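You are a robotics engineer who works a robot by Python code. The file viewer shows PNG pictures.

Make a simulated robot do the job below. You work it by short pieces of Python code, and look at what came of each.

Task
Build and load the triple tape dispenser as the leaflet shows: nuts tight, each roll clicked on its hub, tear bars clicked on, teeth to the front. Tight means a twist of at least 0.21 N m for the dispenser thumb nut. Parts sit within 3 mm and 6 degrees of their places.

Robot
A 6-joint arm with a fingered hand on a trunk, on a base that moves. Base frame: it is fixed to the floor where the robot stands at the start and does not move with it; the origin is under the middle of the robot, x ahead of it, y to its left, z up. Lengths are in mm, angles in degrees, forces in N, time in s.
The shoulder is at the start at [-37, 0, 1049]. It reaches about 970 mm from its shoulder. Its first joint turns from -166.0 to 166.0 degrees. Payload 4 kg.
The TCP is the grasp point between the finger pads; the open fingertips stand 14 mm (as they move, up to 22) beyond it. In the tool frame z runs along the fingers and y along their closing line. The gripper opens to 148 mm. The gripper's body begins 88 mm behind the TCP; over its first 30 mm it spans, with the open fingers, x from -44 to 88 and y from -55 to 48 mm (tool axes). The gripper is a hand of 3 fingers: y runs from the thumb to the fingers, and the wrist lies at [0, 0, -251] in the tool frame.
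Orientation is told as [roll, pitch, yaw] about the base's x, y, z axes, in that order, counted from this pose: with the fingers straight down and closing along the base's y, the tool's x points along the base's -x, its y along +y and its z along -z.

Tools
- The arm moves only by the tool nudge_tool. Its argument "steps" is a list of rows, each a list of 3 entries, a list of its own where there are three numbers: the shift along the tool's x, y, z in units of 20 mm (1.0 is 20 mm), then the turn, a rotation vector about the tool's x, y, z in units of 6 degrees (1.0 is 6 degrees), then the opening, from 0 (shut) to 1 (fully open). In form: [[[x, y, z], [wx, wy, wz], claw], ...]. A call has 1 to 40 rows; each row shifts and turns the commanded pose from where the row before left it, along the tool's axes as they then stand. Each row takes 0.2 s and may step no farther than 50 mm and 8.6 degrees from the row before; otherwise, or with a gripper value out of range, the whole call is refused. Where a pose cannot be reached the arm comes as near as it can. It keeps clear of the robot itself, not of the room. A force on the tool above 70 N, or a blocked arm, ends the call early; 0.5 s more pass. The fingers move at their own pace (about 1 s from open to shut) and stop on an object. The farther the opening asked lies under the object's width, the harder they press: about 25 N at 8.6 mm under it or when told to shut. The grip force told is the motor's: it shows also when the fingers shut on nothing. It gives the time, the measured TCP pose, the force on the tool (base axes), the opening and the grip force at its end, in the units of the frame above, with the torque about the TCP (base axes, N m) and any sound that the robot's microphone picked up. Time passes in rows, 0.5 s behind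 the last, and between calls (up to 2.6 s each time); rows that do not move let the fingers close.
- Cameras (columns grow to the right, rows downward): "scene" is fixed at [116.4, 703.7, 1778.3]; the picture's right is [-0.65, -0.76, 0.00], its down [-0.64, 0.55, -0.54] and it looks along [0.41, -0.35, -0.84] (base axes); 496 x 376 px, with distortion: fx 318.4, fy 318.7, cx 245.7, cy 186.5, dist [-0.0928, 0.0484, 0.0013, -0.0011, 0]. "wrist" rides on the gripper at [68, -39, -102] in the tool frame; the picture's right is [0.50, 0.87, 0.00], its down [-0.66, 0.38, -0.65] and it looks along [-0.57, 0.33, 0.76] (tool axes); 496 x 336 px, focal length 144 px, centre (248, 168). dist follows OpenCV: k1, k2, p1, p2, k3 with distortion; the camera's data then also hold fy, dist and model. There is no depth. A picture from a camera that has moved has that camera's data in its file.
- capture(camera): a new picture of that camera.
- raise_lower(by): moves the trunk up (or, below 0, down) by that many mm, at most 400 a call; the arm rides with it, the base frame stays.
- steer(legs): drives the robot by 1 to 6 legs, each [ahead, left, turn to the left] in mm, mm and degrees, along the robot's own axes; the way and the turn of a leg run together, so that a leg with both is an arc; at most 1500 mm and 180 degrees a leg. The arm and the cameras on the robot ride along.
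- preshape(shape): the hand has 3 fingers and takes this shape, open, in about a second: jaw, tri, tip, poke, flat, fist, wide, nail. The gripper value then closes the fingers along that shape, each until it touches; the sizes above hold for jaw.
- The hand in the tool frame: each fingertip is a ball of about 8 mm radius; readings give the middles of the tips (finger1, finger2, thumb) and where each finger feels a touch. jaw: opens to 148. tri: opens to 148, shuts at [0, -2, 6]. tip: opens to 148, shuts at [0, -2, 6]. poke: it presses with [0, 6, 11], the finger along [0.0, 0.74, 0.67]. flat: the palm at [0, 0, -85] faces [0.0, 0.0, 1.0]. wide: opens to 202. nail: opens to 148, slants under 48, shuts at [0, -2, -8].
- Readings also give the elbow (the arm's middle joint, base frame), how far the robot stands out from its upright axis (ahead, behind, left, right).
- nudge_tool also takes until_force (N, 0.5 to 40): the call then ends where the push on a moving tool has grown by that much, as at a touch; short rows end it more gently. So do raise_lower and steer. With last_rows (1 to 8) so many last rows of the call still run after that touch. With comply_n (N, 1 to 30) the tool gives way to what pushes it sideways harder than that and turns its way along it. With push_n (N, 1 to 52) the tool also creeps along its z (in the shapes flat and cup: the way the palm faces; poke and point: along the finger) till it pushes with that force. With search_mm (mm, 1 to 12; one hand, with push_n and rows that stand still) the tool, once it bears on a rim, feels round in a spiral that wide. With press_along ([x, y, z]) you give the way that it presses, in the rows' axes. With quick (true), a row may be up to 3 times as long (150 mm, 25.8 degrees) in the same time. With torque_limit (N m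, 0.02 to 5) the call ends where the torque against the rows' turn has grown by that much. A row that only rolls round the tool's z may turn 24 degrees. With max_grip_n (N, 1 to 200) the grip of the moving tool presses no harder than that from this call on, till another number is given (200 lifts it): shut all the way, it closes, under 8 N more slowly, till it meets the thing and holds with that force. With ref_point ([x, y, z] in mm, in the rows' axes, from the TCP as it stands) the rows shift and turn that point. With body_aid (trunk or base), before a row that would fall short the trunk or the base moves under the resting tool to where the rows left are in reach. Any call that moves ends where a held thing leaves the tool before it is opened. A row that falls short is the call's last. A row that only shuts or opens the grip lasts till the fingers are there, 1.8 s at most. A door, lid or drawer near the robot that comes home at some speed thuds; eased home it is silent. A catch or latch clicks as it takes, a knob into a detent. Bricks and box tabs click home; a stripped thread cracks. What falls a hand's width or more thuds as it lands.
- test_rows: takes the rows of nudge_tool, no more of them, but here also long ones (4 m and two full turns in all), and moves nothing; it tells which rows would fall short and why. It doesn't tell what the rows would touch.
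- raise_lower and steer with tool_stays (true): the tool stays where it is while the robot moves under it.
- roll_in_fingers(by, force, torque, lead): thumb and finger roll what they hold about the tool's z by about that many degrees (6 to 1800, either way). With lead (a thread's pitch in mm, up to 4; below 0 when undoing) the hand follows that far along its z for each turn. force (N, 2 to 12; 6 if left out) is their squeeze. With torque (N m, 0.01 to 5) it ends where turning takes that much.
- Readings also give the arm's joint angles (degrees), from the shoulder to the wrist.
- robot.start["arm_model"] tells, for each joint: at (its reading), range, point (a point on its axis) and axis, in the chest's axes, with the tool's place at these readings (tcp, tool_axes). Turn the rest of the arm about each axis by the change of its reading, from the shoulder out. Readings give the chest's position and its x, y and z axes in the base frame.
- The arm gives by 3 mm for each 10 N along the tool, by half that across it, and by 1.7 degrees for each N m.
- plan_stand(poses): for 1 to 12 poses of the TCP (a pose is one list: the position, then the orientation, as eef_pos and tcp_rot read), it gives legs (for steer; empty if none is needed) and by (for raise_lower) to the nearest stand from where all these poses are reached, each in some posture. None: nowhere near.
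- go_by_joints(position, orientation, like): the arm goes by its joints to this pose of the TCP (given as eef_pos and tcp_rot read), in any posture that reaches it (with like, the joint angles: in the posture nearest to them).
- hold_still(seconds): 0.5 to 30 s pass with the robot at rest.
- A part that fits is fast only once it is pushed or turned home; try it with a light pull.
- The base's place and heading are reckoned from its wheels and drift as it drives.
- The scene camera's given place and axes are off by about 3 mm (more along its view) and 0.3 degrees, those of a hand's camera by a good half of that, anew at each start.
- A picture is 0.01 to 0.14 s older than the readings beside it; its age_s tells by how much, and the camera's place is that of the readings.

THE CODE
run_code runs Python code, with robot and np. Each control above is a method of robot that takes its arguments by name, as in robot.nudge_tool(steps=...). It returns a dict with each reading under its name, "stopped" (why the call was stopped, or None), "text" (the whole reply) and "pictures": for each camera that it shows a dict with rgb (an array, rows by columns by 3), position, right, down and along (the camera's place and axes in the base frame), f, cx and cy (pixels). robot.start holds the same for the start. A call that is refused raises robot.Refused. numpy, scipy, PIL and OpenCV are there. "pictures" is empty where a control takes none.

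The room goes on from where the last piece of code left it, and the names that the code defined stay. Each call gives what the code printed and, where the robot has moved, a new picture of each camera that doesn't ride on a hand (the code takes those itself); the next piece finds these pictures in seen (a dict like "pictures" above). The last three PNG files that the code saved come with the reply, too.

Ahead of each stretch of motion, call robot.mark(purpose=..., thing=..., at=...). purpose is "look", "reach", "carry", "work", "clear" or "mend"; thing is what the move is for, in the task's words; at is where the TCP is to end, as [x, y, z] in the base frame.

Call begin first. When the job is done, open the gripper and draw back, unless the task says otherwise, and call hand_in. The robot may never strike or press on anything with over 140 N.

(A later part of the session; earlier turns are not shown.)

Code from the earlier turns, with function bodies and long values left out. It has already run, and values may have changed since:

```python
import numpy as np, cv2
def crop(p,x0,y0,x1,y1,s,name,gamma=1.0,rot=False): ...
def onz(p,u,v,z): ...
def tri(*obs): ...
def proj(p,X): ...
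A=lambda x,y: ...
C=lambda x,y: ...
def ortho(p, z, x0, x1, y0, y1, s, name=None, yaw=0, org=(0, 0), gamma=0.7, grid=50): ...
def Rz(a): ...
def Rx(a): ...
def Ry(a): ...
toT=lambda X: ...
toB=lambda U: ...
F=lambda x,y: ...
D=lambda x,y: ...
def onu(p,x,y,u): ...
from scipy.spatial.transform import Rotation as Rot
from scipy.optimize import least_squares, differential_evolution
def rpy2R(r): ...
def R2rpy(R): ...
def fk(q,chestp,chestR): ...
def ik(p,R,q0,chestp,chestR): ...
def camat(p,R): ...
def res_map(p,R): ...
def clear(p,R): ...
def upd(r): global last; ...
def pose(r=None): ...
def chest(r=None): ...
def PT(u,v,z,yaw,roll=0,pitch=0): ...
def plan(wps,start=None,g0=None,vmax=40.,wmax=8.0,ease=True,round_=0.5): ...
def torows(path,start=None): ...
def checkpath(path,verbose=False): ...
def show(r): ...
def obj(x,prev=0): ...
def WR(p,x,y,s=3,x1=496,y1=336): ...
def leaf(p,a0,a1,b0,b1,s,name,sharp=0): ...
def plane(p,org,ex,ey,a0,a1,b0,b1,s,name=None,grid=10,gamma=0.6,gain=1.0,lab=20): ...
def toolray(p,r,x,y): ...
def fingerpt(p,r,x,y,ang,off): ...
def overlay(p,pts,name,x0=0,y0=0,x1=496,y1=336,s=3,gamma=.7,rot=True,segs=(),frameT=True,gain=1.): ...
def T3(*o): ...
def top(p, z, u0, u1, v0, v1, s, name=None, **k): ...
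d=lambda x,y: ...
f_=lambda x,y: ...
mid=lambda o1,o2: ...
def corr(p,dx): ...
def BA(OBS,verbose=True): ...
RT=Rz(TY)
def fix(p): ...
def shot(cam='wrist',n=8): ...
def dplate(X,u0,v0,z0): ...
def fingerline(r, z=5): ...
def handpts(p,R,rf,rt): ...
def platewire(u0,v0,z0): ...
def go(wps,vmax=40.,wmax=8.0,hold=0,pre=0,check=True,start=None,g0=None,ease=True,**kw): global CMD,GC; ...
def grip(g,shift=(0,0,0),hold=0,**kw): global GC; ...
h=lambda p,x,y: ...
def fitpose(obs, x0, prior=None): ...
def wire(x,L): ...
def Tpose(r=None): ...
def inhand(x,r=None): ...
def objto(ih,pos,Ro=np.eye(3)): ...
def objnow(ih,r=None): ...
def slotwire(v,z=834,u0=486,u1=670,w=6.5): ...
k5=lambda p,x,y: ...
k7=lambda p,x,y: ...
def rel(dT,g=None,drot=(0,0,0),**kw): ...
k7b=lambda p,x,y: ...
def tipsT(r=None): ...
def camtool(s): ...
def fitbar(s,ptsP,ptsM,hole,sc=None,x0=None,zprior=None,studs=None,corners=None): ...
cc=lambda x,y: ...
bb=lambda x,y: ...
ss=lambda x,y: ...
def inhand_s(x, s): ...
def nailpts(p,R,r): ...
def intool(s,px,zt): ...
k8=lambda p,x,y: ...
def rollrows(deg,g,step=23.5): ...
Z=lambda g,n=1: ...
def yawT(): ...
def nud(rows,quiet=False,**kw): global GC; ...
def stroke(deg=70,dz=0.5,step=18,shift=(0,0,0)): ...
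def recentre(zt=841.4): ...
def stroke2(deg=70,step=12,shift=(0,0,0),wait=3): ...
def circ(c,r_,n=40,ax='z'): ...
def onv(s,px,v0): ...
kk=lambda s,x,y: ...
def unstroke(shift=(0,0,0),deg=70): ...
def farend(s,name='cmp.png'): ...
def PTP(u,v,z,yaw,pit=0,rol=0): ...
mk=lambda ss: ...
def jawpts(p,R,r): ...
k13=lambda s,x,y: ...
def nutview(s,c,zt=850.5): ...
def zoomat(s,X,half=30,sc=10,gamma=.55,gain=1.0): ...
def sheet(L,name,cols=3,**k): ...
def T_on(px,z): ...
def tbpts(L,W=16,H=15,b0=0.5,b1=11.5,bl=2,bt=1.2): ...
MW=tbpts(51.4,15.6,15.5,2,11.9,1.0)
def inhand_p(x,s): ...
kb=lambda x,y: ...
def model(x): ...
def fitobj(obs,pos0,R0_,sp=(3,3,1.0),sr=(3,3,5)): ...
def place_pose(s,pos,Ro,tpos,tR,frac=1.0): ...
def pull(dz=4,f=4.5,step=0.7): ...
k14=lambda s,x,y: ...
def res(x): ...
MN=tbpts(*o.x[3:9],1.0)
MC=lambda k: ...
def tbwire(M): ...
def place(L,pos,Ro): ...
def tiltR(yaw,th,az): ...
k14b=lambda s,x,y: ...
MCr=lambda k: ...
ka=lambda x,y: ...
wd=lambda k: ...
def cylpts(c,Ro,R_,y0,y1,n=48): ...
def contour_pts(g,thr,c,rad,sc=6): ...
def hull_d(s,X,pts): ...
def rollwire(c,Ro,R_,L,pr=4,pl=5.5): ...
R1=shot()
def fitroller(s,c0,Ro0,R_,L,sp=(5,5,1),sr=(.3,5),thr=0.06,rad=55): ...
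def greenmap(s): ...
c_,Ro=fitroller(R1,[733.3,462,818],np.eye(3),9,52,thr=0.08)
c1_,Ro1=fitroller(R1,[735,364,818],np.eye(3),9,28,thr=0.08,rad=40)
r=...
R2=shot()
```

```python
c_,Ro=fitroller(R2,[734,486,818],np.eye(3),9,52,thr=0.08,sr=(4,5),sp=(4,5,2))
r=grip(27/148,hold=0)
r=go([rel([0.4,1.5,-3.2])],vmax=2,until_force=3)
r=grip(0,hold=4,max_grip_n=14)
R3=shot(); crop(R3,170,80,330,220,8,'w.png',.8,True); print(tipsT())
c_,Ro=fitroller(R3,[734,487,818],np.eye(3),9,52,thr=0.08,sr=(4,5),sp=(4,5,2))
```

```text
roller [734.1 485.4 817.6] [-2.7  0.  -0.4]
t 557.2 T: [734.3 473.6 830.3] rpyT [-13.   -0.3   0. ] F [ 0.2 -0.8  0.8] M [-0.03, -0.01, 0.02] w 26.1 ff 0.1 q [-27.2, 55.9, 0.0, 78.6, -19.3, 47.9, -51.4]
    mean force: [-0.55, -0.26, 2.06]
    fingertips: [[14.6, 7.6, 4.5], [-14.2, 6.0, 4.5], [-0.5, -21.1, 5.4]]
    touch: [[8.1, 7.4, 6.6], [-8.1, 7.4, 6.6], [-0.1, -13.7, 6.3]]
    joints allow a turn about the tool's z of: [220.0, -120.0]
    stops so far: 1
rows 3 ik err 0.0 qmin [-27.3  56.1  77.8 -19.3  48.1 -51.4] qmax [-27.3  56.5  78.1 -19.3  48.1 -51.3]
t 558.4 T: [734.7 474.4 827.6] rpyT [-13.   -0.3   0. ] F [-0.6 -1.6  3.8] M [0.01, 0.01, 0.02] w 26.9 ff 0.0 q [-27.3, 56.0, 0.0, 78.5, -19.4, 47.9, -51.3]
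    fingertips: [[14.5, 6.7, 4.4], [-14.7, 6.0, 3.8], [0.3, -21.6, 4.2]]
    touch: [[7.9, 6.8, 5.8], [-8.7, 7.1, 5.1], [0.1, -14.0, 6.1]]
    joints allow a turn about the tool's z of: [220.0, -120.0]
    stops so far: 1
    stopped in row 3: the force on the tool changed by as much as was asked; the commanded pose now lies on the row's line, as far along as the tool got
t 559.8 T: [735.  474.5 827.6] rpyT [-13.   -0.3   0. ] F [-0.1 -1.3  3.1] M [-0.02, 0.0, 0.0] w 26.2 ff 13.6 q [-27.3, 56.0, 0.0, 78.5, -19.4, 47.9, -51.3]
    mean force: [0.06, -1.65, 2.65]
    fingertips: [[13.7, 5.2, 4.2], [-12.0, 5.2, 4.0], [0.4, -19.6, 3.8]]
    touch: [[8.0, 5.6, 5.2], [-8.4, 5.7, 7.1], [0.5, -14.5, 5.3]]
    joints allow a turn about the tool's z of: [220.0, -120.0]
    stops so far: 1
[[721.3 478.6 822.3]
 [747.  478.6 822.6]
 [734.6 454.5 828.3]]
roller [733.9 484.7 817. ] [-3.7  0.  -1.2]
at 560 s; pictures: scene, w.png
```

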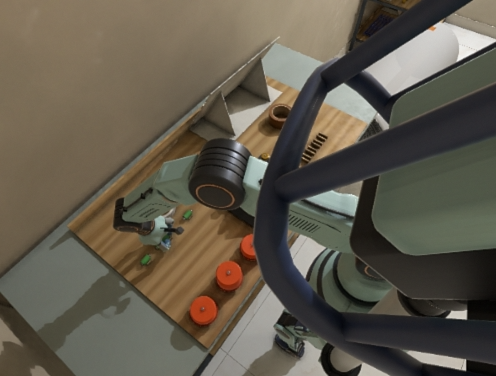

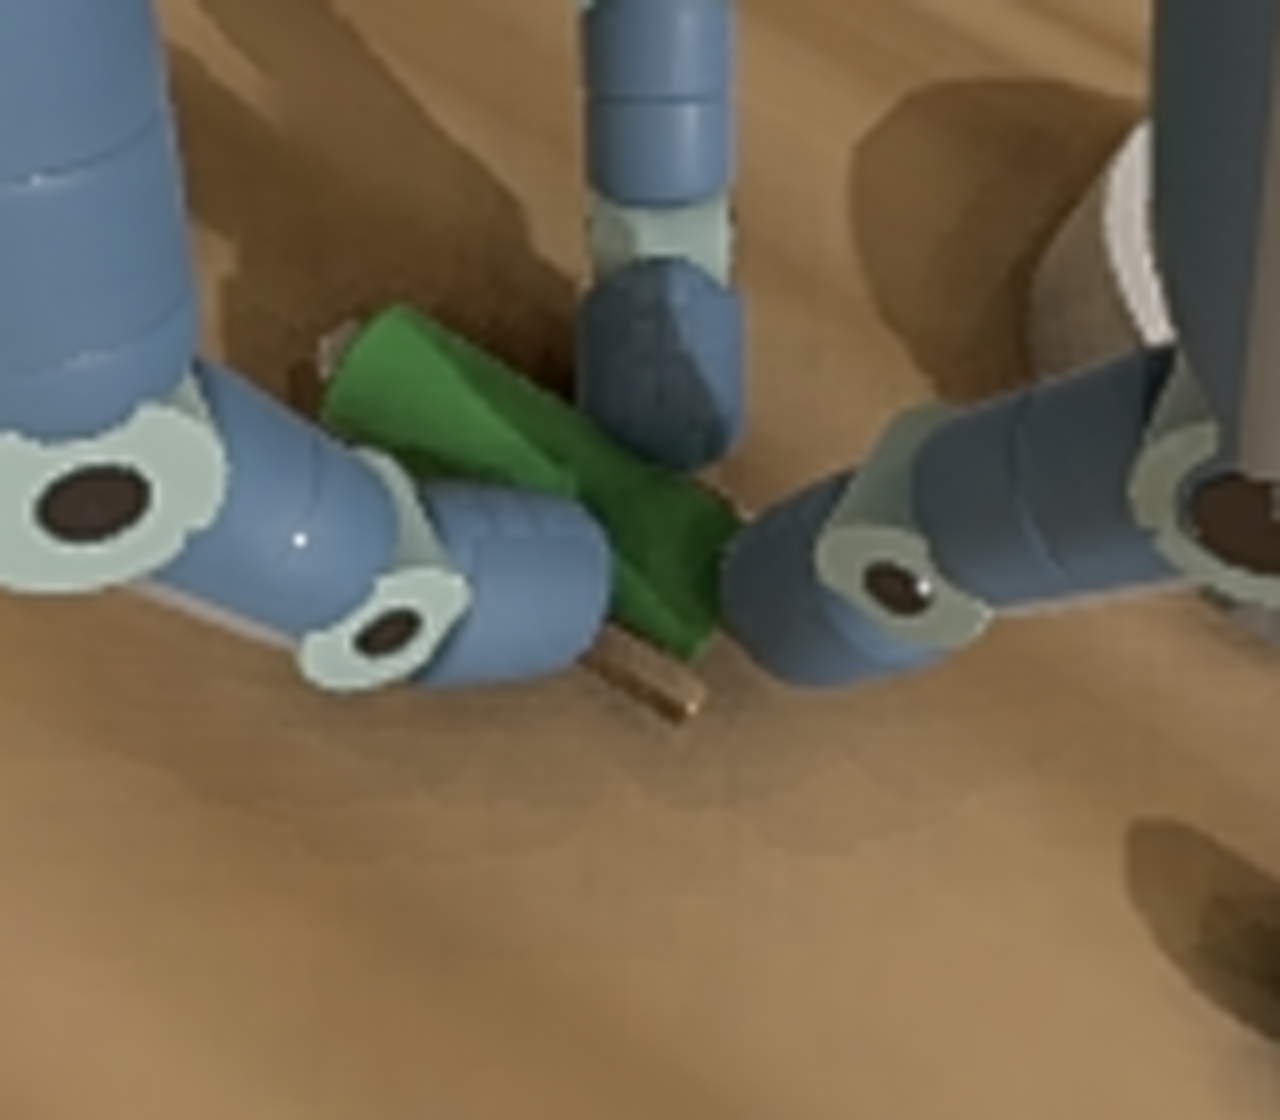

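```python
robot.mark(purpose='carry',thing='wide green roller into the middle notches',at=toB([501.5,122,884]).tolist())
r=go([rel([0,0,5]),rel([-1,-1,14])],vmax=5)
R4=shot(); 
Pc3,Rc3=camtool(R3); Pc,Rc=camtool(R4); print('before',Rc3.T@(c_-Pc3))
c4,Ro4=fitroller(R4,Pc+Rc@Rc3.T@(c_-Pc3),Ro,9,52,thr=0.08,sr=(4,5),sp=(3,3,1)); print('now',Rc.T@(c4-Pc))
_=overlay(R4,[],'a.png',200,100,320,200,12,.8,segs=rollwire(c4,Ro4,9,52))
```

```text
rows 4 ik err 0.0 qmin [-27.3  54.4  78.7 -19.4  47.9 -51.6] qmax [-27.3  55.9  79.5 -19.2  48.5 -51.3]
t 560.9 T: [732.2 473.8 843.4] rpyT [-13.   -0.3   0. ] F [-0.3 -0.4  0. ] M [0.0, 0.0, 0.02] w 23.3 ff 14.2 q [-27.3, 54.2, 0.0, 79.6, -19.2, 48.5, -51.6]
    fingertips: [[13.3, 3.8, 4.6], [-12.0, 5.2, 4.0], [0.1, -14.4, 3.3]]
    touch: [[8.1, 7.4, 12.5], [-9.6, 7.2, 12.9], [-1.1, -12.9, 8.9]]
    joints allow a turn about the tool's z of: [220.0, -120.0]
    stops so far: 1
before [-0.6 14.   7.7]
roller [733.4 485.2 831.7] [-2.6  0.  -1.1]
now [-0.5 15.2  7.9]
at 561 s; pictures: scene, a.png
```

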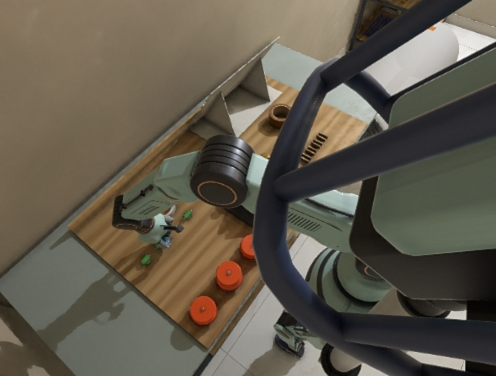

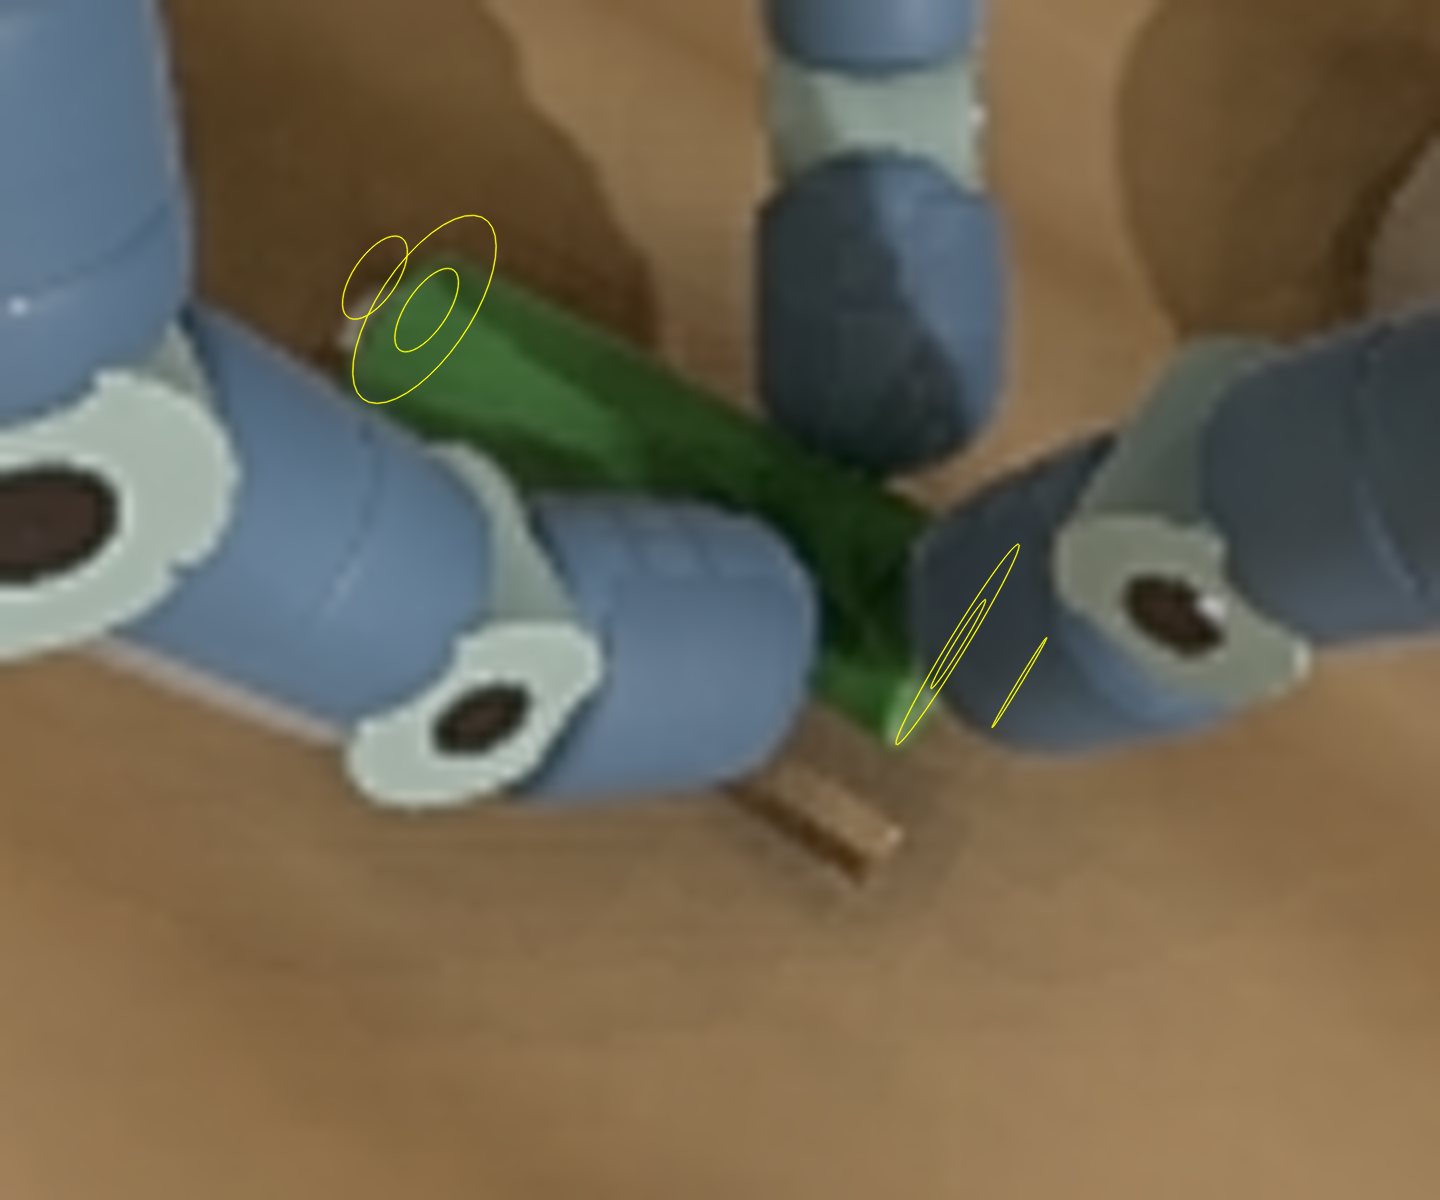

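```python
robot.mark(purpose='mend',thing='wide green roller: it slips in the fingers, set it down and grip it lower',at=toB([734,474,825]).tolist())
r=go([rel([1.3,0,-6]),rel([1.3,0,-15])],vmax=4,until_force=1.5,max_grip_n=8)
r=grip(50/148,hold=1)
r=go([PTP(734.2,474,830,0,0,-3)],vmax=4,wmax=5,hold=1)
R5=shot(); c_,Ro=fitroller(R5,[734,487,818],np.eye(3),9,52,thr=0.08); print(camtool(R5)[0])
_=overlay(R5,[],'a.png',180,90,330,210,9,.8,segs=rollwire(c_,Ro,9,52))
```

```text
rows 5 ik err 0.0 qmin [-27.3  54.3  79.1 -19.5  47.5 -51.4] qmax [-27.3  55.8  79.8 -19.3  48.3 -51.1]
t 562.4 T: [734.8 474.8 832.2] rpyT [-13.   -0.3   0. ] F [0.5 0.9 1. ] M [-0.01, -0.03, -0.02] w 23.2 ff 8.2 q [-27.2, 55.7, 0.0, 78.7, -19.4, 48.1, -51.4]
    fingertips: [[13.3, 3.8, 4.6], [-12.8, 3.6, 4.1], [-0.3, -15.6, 3.0]]
    touch: [[8.2, 6.7, 11.5], [-9.0, 5.9, 10.9], [-0.3, -10.8, 7.1]]
    joints allow a turn about the tool's z of: [220.0, -120.0]
    stops so far: 1
    stopped in row 5: the force on the tool changed by as much as was asked; the commanded pose now lies on the row's line, as far along as the tool got
t 563.6 T: [734.9 474.8 832.3] rpyT [-13.   -0.3   0. ] F [-0.5 -0.5 -0.1] M [-0.01, 0.0, 0.01] w 48.7 ff 0.1 q [-27.2, 55.6, 0.0, 78.7, -19.3, 48.0, -51.4]
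    mean force: [0.16, 0.03, -0.31]
    fingertips: [[28.8, 16.0, 5.4], [-29.4, 15.4, 6.1], [0.2, -33.5, 5.7]]
    joints allow a turn about the tool's z of: [220.0, -120.0]
    stops so far: 1
rows 4 ik err 0.0 qmin [-26.6  53.   79.7 -17.5  40.  -63.4] qmax [-23.4  55.   83.5  -7.5  46.4 -53.2]
t 564.7 T: [733.3 471.6 831.5] rpyT [-3.1  0.   0. ] F [-0.3 -1.   0.1] M [0.04, 0.02, -0.04] w 48.7 ff 0.1 q [-23.3, 53.1, 0.0, 83.4, -7.7, 40.1, -63.3]
    fingertips: [[28.8, 16.0, 5.4], [-29.4, 16.4, 5.6], [0.2, -33.5, 5.7]]
    joints allow a turn about the tool's z of: [230.0, -110.0]
    stops so far: 1
roller [734.5 487.2 818.3] [ 0.   0.  -1.7]
[734.4 471.  829.1]
at 565 s; pictures: scene, a.png
```

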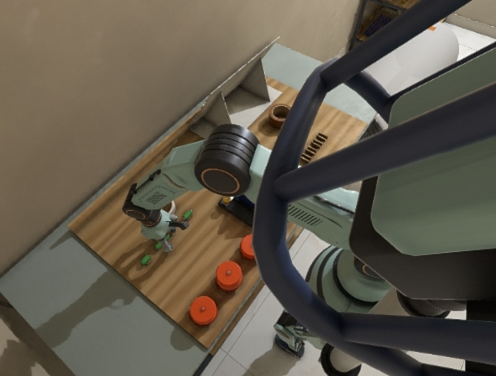

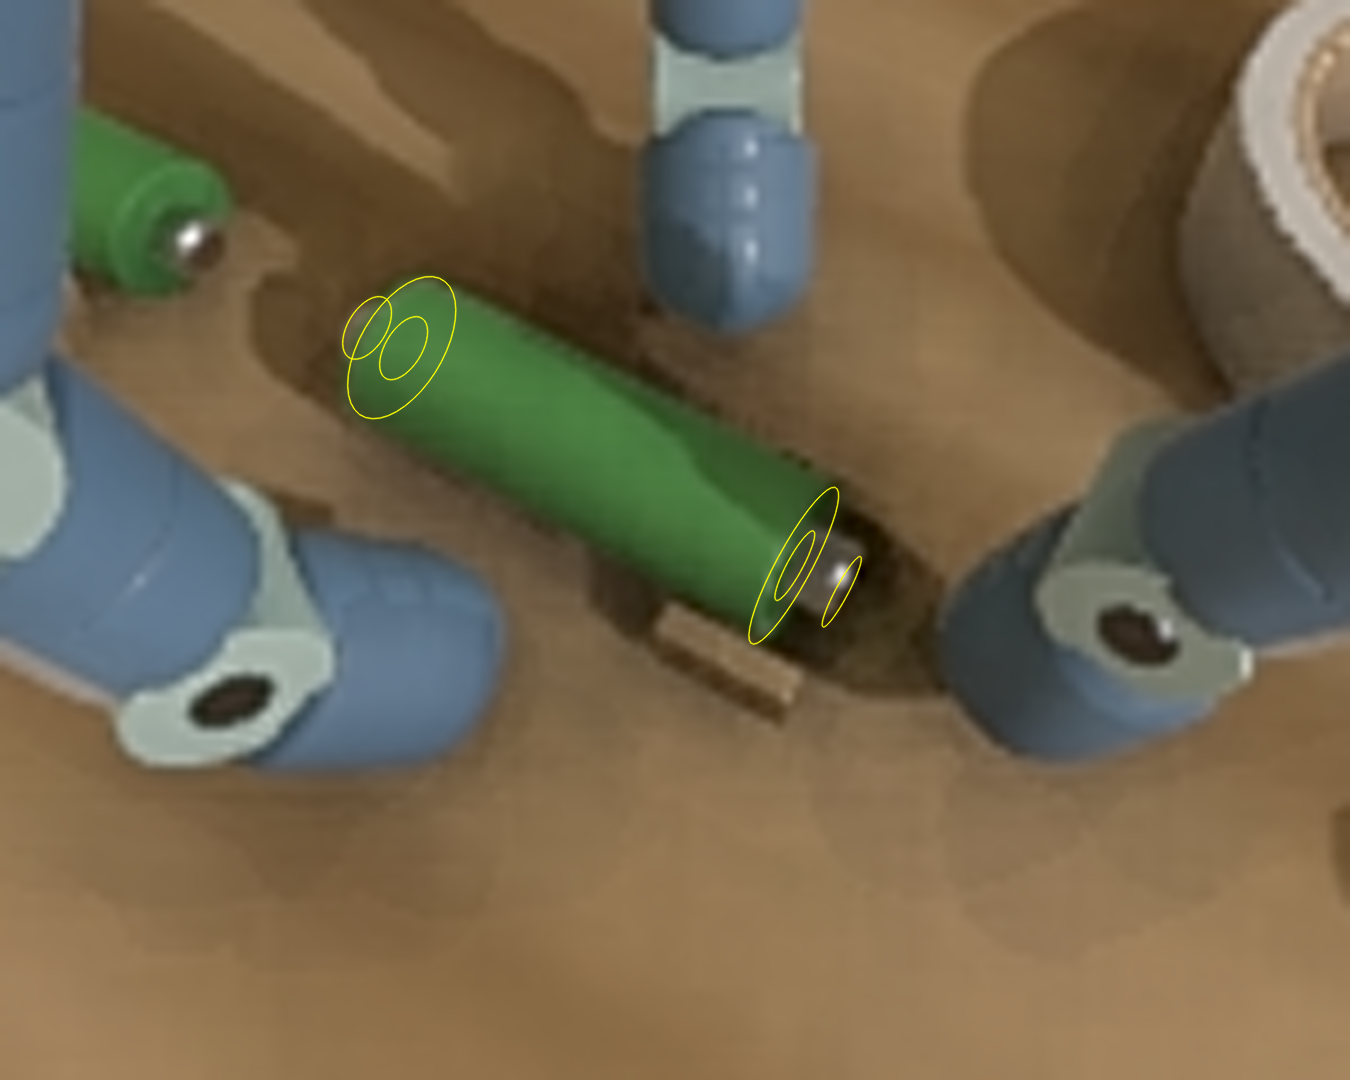

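```python
print([toT(onz(*WR(R5,*q,9,330,210),814.5)).round(1).tolist() for q in ((655,630),(792,702))])
r=go([PTP(734.2,475.5,827,0,0,0),PTP(734.2,475.5,821,0,0,0)],vmax=2.5,wmax=3,until_force=2.5)
r=grip(0,hold=5,max_grip_n=14,push_n=2)
R6=shot(); print(tipsT()); c_,Ro=fitroller(R6,[734,494,818],np.eye(3),9,52,thr=0.08,sr=(3,5),sp=(4,6,1)); Pc,Rc=camtool(R6); print(Rc.T@(c_-Pc))
_=overlay(R6,[],'a.png',180,90,330,210,9,.8,segs=rollwire(c_,Ro,9,52))
```

```text
[[721.8, 470.5, 814.5], [722.2, 454.9, 814.5]]
rows 6 ik err 0.0 qmin [-23.1  52.7  84.1  -6.8  37.4 -67.8] qmax [-22.3  53.5  84.5  -3.2  39.5 -64.3]
t 566.2 T: [734.9 476.  824.9] rpyT [0.  0.2 0. ] F [0.5 0.1 0.6] M [0.03, -0.03, -0.03] w 49.1 ff 0.1 q [-22.4, 53.4, 0.0, 83.7, -3.0, 38.3, -67.9]
    fingertips: [[28.3, 16.6, 6.0], [-29.4, 16.4, 5.6], [0.2, -33.5, 5.7]]
    joints allow a turn about the tool's z of: [240.0, -100.0]
    stops so far: 1
    stopped in row 5: the force on the tool changed by as much as was asked; the commanded pose now lies on the row's line, as far along as the tool got
t 569.8 T: [734.3 476.5 824.1] rpyT [0.  0.2 0. ] F [-0.1 -0.2  0.8] M [0.04, -0.01, 0.02] w 13.8 ff 14.7 q [-22.3, 53.4, 0.0, 83.8, -3.0, 38.2, -68.0]
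    mean force: [-0.41, -0.27, 2.16]
    fingertips: [[13.7, 8.0, 6.1], [-14.1, 7.1, 4.9], [-0.4, -10.6, 5.3]]
    touch: [[8.8, 7.0, 5.8], [-9.2, 7.4, 5.8], [-0.2, -5.6, 5.1]]
    joints allow a turn about the tool's z of: [240.0, -100.0]
    stops so far: 1
[[720.6 484.5 818. ]
 [748.4 483.6 819.2]
 [734.7 465.9 818.8]]
roller [732.9 497.7 820.9] [0.7 0.  2.5]
[ 1.4 23.1  2.8]
at 570 s; pictures: scene, a.png
```

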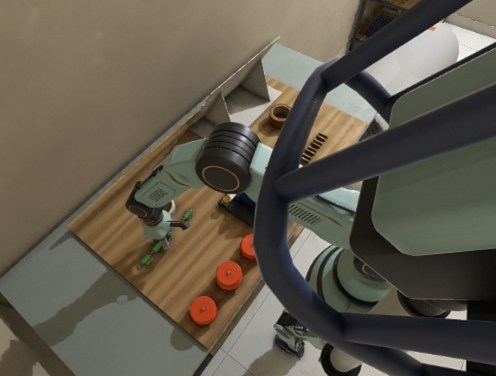

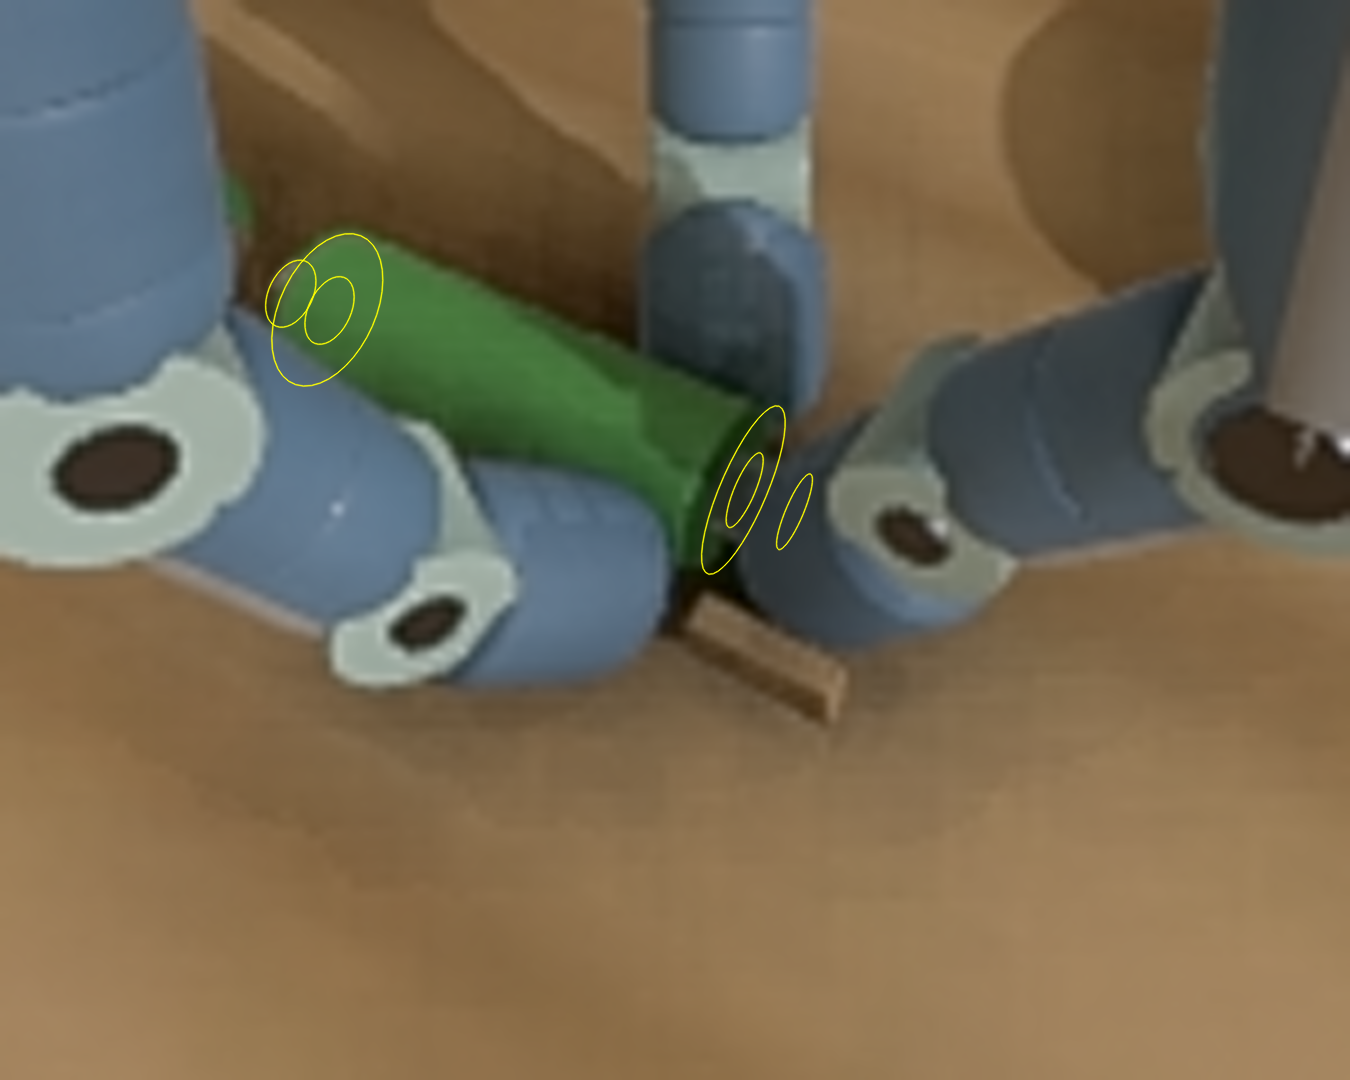

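```python
robot.mark(purpose='carry',thing='wide green roller into the middle notches',at=toB([501.5,108.5,889]).tolist())
r=go([PTP(734,476,840,0),PTP(700,420,895,0),PTP(590,250,945,-1,0,-1),PTP(515,130,935,-2,0,-2),PTP(501.5,108.5,905,-2,0,-3)],vmax=38,hold=1)
R7=shot(n=16); crop(R7,180,90,340,220,9,'a.png',.55,True)
```

```text
rows 14 ik err 0.0 qmin [ -22.4   18.1   85.2   -3.1   16.4 -112.7] qmax [ 24.2  50.9 134.7  -0.2  39.2 -67.9]
t 573.2 T: [501.6 109.2 904. ] rpyT [-2.8 -0.2 -1.9] F [-0.  -0.5 -0.4] M [0.03, 0.01, 0.01] w 13.1 ff 13.9 q [24.0, 23.0, 0.0, 134.6, -1.8, 16.2, -112.9]
    fingertips: [[13.7, 8.0, 6.1], [-14.8, 8.1, 4.7], [-0.1, -10.0, 5.7]]
    touch: [[8.9, 8.0, 5.6], [-9.1, 8.6, 5.1], [-0.2, -4.5, 5.1]]
    joints allow a turn about the tool's z of: [280.0, -60.0]
    stops so far: 1
at 573 s; pictures: scene, a.png
```

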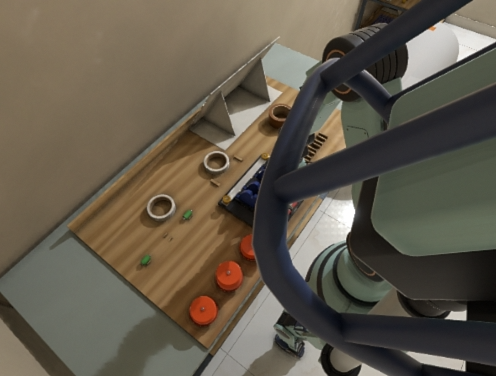

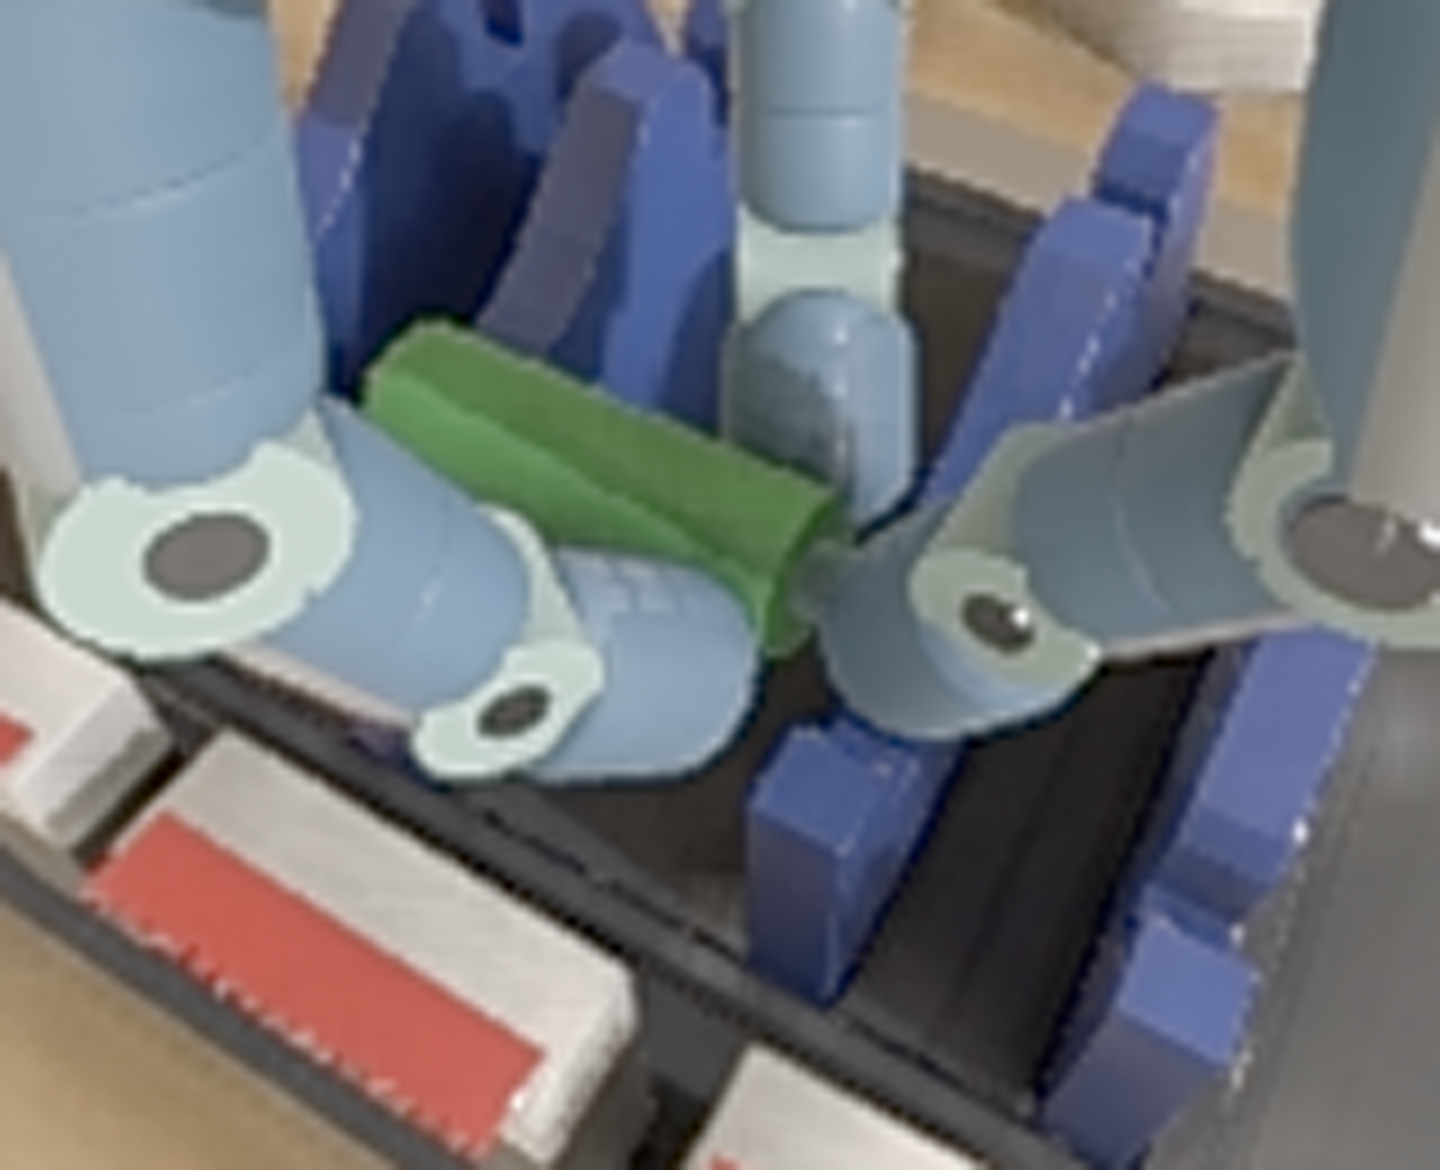

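```python
PV=[59.5,101.2,166.6,208.7]
def dispM():
    D_={}
    for i,v_ in enumerate(PV,1):
        for nm,u_ in (('f',486.6),('b',496.6),('n',507.6)):
            D_['P%d%sl'%(i,nm)]=np.array([u_,v_+6,876.]); D_['P%d%sr'%(i,nm)]=np.array([u_,v_-6,876.])
    for nm,M_,v_ in (('W',MW,133.9),('L',MN,187.65),('R',MN,80.35)):
        for k,q in M_.items(): D_[nm+k]=np.array([457.45,v_,862.6])+Rz(180)@np.array(q)
    return D_
DM=dispM(); DC=np.array([501.8,133.9,876.])
def fitdisp(ob,pk_):
    return fitobj([(DM[k]-DC,pk_(*q)) for k,q in ob],DC+[0,-.5,.5],np.eye(3),sp=(2,2,1.2),sr=(.3,.3,.4))
ka=lambda x,y: WR(R7,x,y,9,340,220)
pp,Rp_=fitdisp([('P2fl',(752,803)),('P2fr',(836,853)),('P2br',(885,772)),('P2bl',(800,728)),('P1fl',(1118,1005)),('P1fr',(1218,1065)),('P1br',(1255,975)),('P1bl',(1157,918)),('WTb-',(225,732)),('WTb+',(625,972)),('WRb-',(168,810)),('WRb+',(543,1055)),('RTb-',(755,1048))],ka)
def fitheld(s,L,y_end,xz=(0,5.4),rad=60):
    Pc,Rc=camtool(s); base=np.array([xz[0],y_end,xz[1]])
    def mk(x):
        Rl=Rz(x[4])@Rx(x[3]); return Pc+Rc@(base+x[:3]+Rl@np.array([0,L/2,0])),Rc@Rl
    c=proj(s,toB(mk(np.zeros(5))[0][None]))[0]; pts=contour_pts(greenmap(s),0.08,c,rad)
    d0=hull_d(s,cylpts(*mk(np.zeros(5)),9,-L/2,L/2),pts); pts=pts[d0<2.5]
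    def f(x):
        d_=hull_d(s,cylpts(*mk(x),9,-L/2,L/2),pts); d_=np.where(d_>0,0.4*np.tanh(d_/.4),d_)
        return np.r_[d_*.3,x*.3/np.array([.4,1.5,.7,4,4])]
    o=least_squares(f,np.zeros(5),jac=lambda x:np.stack([(f(x+e*.05)-f(x-e*.05))/.1 for e in np.eye(5)],1))
    c_,Rw=mk(o.x); ax=Rw[:,1]*np.sign(Rw[1,1]); print('in hand',(base+o.x[:3]).round(1),o.x[3:].round(1),'centre',c_.round(1),'yaw',np.degrees(-np.arcsin(ax[0])).round(1),'slope',np.degrees(np.arcsin(ax[2])).round(1))
    return c_,Rz(np.degrees(-np.arcsin(ax[0])))@Rx(np.degrees(np.arcsin(ax[2])))
c_,Ro=fitheld(R7,52,1.0,(-.3,5.4)); print(camtool(R7)[0])
_=overlay(R7,[],'a.png',180,90,340,220,9,.55,segs=rollwire(c_,Ro,9,52))
```

```text
pos [501.9 132.6 877.4] rpy [-0.2 -0.4 -0.4] sd [0.1 0.1 0.3 0.2 0.3 0.1] rms 0.59
in hand [-0.5 -0.7  4.7] [-1.6 -1.5] centre [502.4 132.7 899.6] yaw -0.6 slope -1.3
[501.7 107.7 904.8]
at 573 s; pictures: a.png
```

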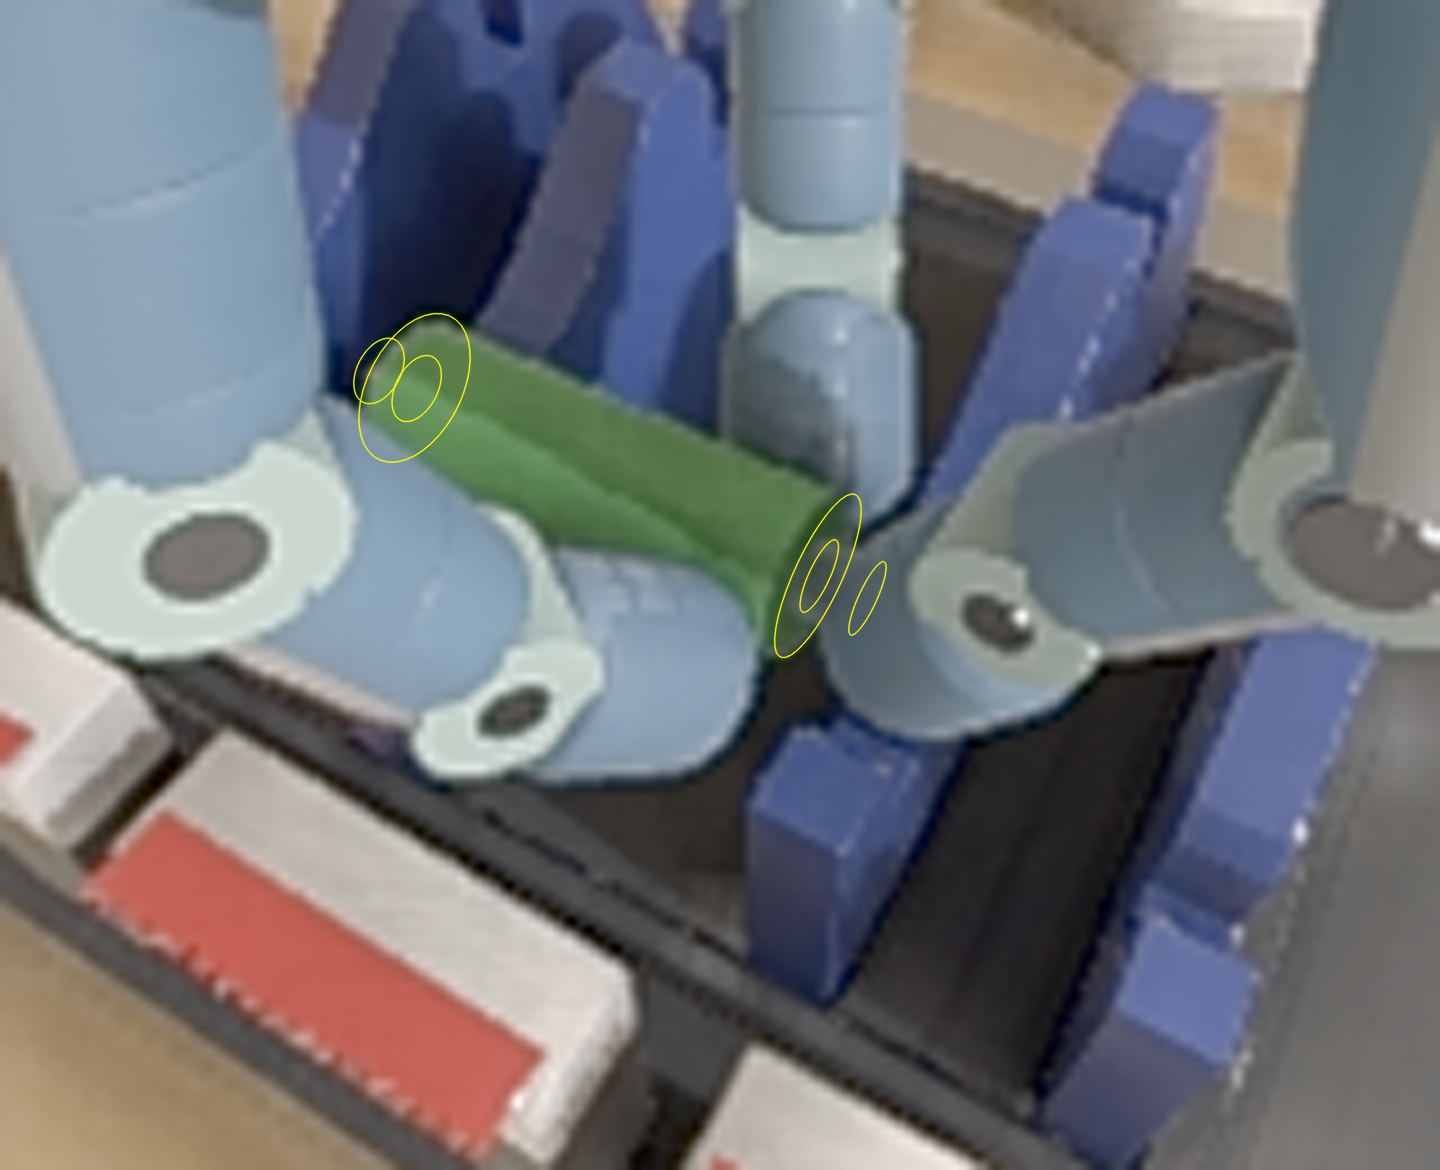

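```python
c_,Ro=fitheld(R7,49.8,1.0,(-.3,5.4))
w1=place_pose(R7,c_,Ro,pp+[0,0.2,12],Rz(-.3)@Rx(-6)); w2=place_pose(R7,c_,Ro,pp+[0,0.2,-2],Rz(-.3)@Rx(-6))
print(toT(w1[0]),R2rpy(RT.T@w1[1]))
r=go([w1,w2],vmax=3,wmax=1.5,until_force=2.5)
R8=shot(); crop(R8,180,90,340,220,9,'a.png',.55,True); print(tipsT())
```

```text
in hand [-0.4 -0.9  4.5] [-5.4 -4.3] centre [501.1 131.5 901.4] yaw 2.2 slope 2.5
[501.3 111.2 895.4] [-11.2  -0.8  -4.4]
rows 12 ik err 0.0 qmin [  18.1   23.   135.   -50.6   11.6 -110.2] qmax [ 23.7  26.5 137.4  -4.   15.6 -56.4]
t 576.0 T: [501.4 109.7 888.3] rpyT [-11.5  -1.2  -4.3] F [ 1.  -0.9  1.7] M [0.04, 0.01, 0.02] w 13.0 ff 13.7 q [18.2, 25.3, 0.0, 137.4, -49.1, 12.0, -58.1]
    fingertips: [[13.7, 8.0, 6.1], [-14.8, 8.1, 4.7], [-0.1, -10.0, 5.7]]
    touch: [[8.9, 7.7, 6.2], [-9.0, 8.7, 4.1], [1.3, -6.0, 6.4]]
    joints allow a turn about the tool's z of: [230.0, -110.0]
    stops so far: 1
    stopped in row 12: the force on the tool changed by as much as was asked; the commanded pose now lies on the row's line, as far along as the tool got
[[488.4 117.3 880.4]
 [516.8 115.6 882.4]
 [500.8  98.8 884.7]]
at 576 s; pictures: scene, a.png
```

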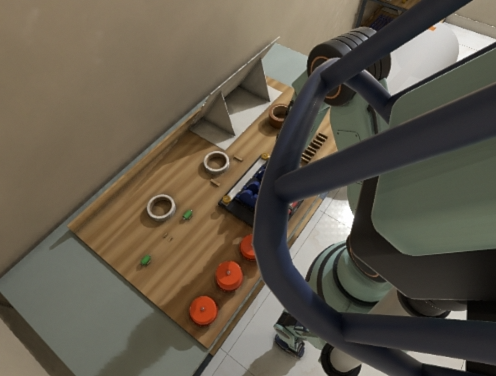

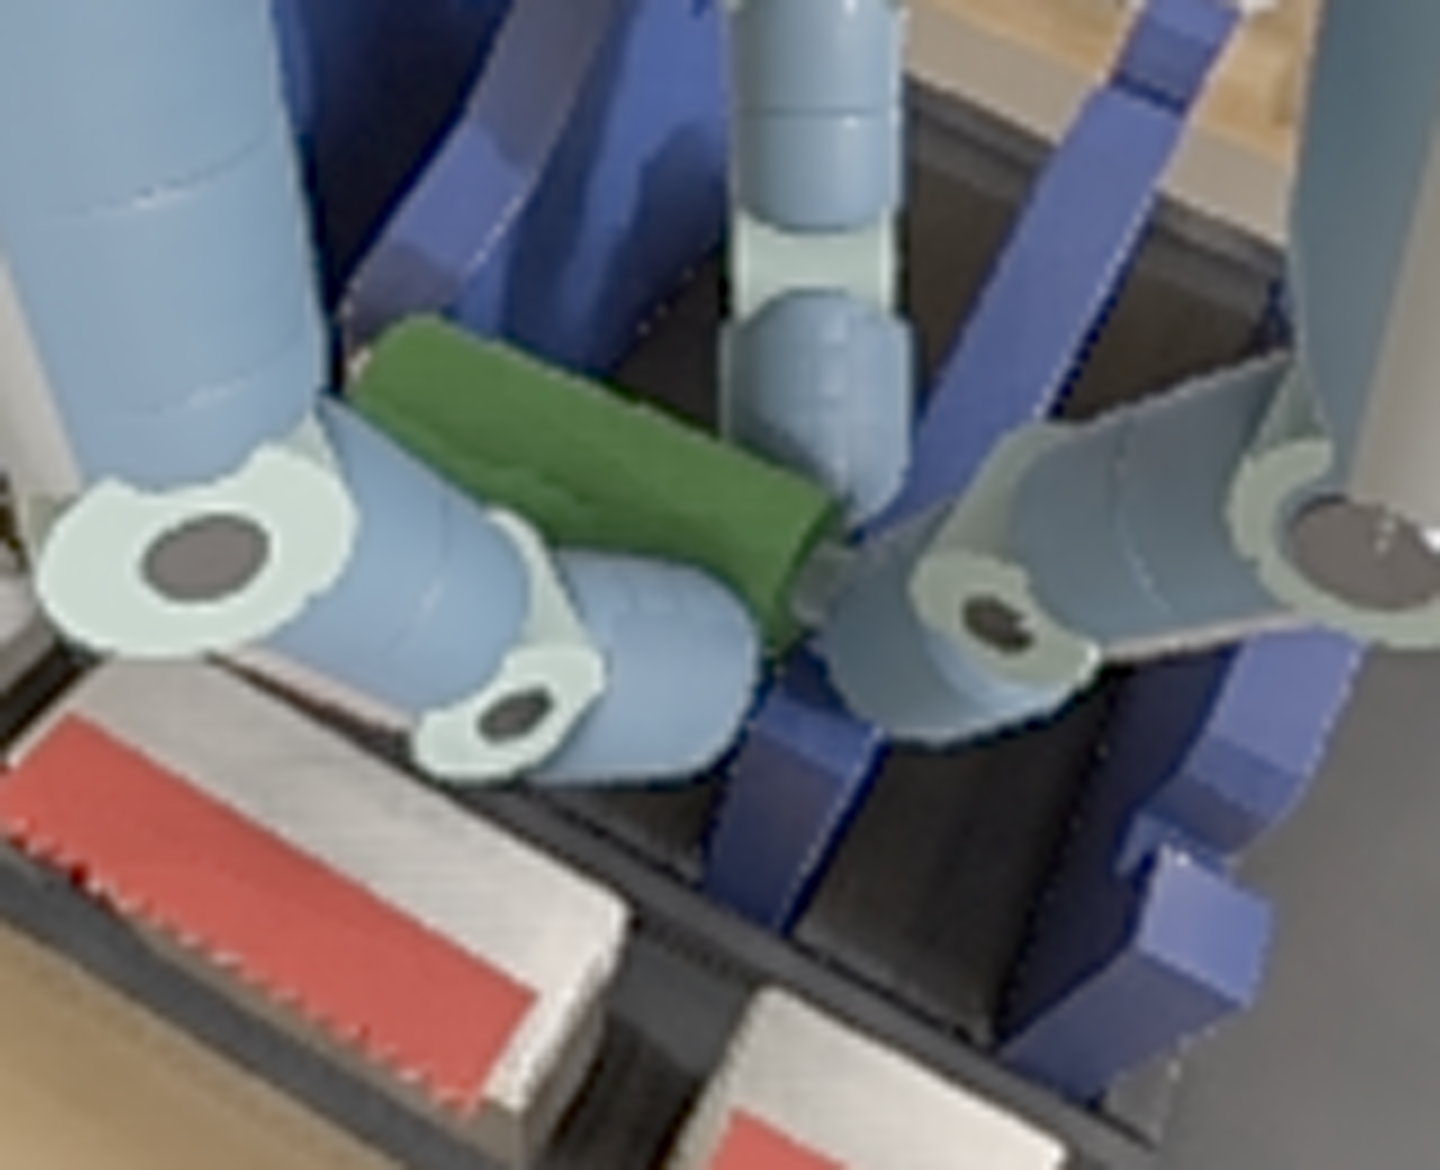

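```python
ka=lambda x,y: WR(R8,x,y,9,340,220)
pp,Rp_=fitdisp([('P2fl',(745,730)),('P2fr',(850,780)),('P1fl',(1138,952)),('P1fr',(1252,1008)),('P1br',(1273,905)),('P1bl',(1165,848)),('WTb+',(628,905)),('WRb-',(72,712)),('WRb+',(540,995)),('RTb-',(770,988)),('RTb+',(1062,1150))],ka)
def fitheld2(s,L,sil,y_end,xz,sp=(.4,1.5,.6,5,5)):
    Pc,Rc=camtool(s); base=np.array([xz[0],y_end,xz[1]]); pts=np.array([q[1:] for q in sil])
    def mk(x):
        Rl=Rz(x[4])@Rx(x[3]); return Pc+Rc@(base+x[:3]+Rl@np.array([0,L/2,0])),Rc@Rl
    f=lambda x: np.r_[hull_d(s,cylpts(*mk(x),9,-L/2,L/2),pts),x*.3/np.array(sp)]
    o=least_squares(f,np.zeros(5),jac=lambda x:np.stack([(f(x+e*.05)-f(x-e*.05))/.1 for e in np.eye(5)],1))
    c_,Rw=mk(o.x); ax=Rw[:,1]*np.sign(Rw[1,1]); print('in hand',(base+o.x[:3]).round(1),o.x[3:].round(1),'centre',c_.round(1),'yaw',np.degrees(-np.arcsin(ax[0])).round(1),'slope',np.degrees(np.arcsin(ax[2])).round(1),'res',o.fun[:len(pts)].round(1))
    return c_,Rz(np.degrees(-np.arcsin(ax[0])))@Rx(np.degrees(np.arcsin(ax[2])))
sil=[ka(*q) for q in ((432,315),(385,345),(357,398),(530,355),(680,420),(810,480),(843,515),(778,657),(805,625))]
for L_ in (50,51,52):
    c_,Ro=fitheld2(R8,L_,sil,1.0,(-.3,5.4)); print('  ends rel. notch',(c_-Ro[:,1]*L_/2-pp).round(1),(c_+Ro[:,1]*L_/2-pp).round(1))
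```

```text
pos [502.7 132.9 876.2] rpy [-0.2  0.2 -0. ] sd [0.1 0.1 0.3 0.2 0.3 0.1] rms 0.51
in hand [-0.2  0.5  5.3] [-3.9 -3. ] centre [503.1 133.  878.9] yaw -1.4 slope -7.6 res [-0.   0.  -0.1 -0.1 -0.2 -0.   0.5 -0.3 -0.3]
  ends rel. notch [ -0.2 -24.8   6. ] [ 1.  24.8 -0.6]
in hand [-0.2  0.7  5.4] [-2.  -1.5] centre [503.8 133.5 877.9] yaw -2.9 slope -9.5 res [-0.   0.1 -0.1 -0.  -0.3 -0.1  0.5 -0.4 -0.1]
  ends rel. notch [ -0.2 -24.6   5.9] [ 2.4 25.7 -2.5]
in hand [-0.2  0.9  5.5] [-0.4 -0.2] centre [504.4 134.  877. ] yaw -4.3 slope -11.1 res [-0.   0.1 -0.1 -0.  -0.3 -0.1  0.5 -0.4 -0.1]
  ends rel. notch [ -0.2 -24.4   5.8] [ 3.6 26.5 -4.3]
at 576 s; pictures: none, as the robot has not moved
```

```python
robot.mark(purpose='clear',thing='wide green roller',at=toB([503,112,915]).tolist())
r=grip(26/148,hold=2)
R9=shot(); crop(R9,180,90,340,220,9,'a.png',.55,True)
```

```text
t 577.4 T: [503.5 110.3 887.5] rpyT [-11.5  -1.2  -4.3] F [-0.5  0.5 -0.3] M [-0.0, -0.01, -0.01] w 27.9 ff 0.0 q [18.0, 25.4, 0.0, 137.3, -48.9, 12.1, -58.0]
    mean force: [-0.11, -0.29, 0.6]
    fingertips: [[19.5, 10.2, 5.0], [-19.8, 10.5, 5.2], [0.3, -20.1, 6.2]]
    joints allow a turn about the tool's z of: [230.0, -110.0]
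    stops so far: 1
at 577 s; pictures: scene, a.png
```

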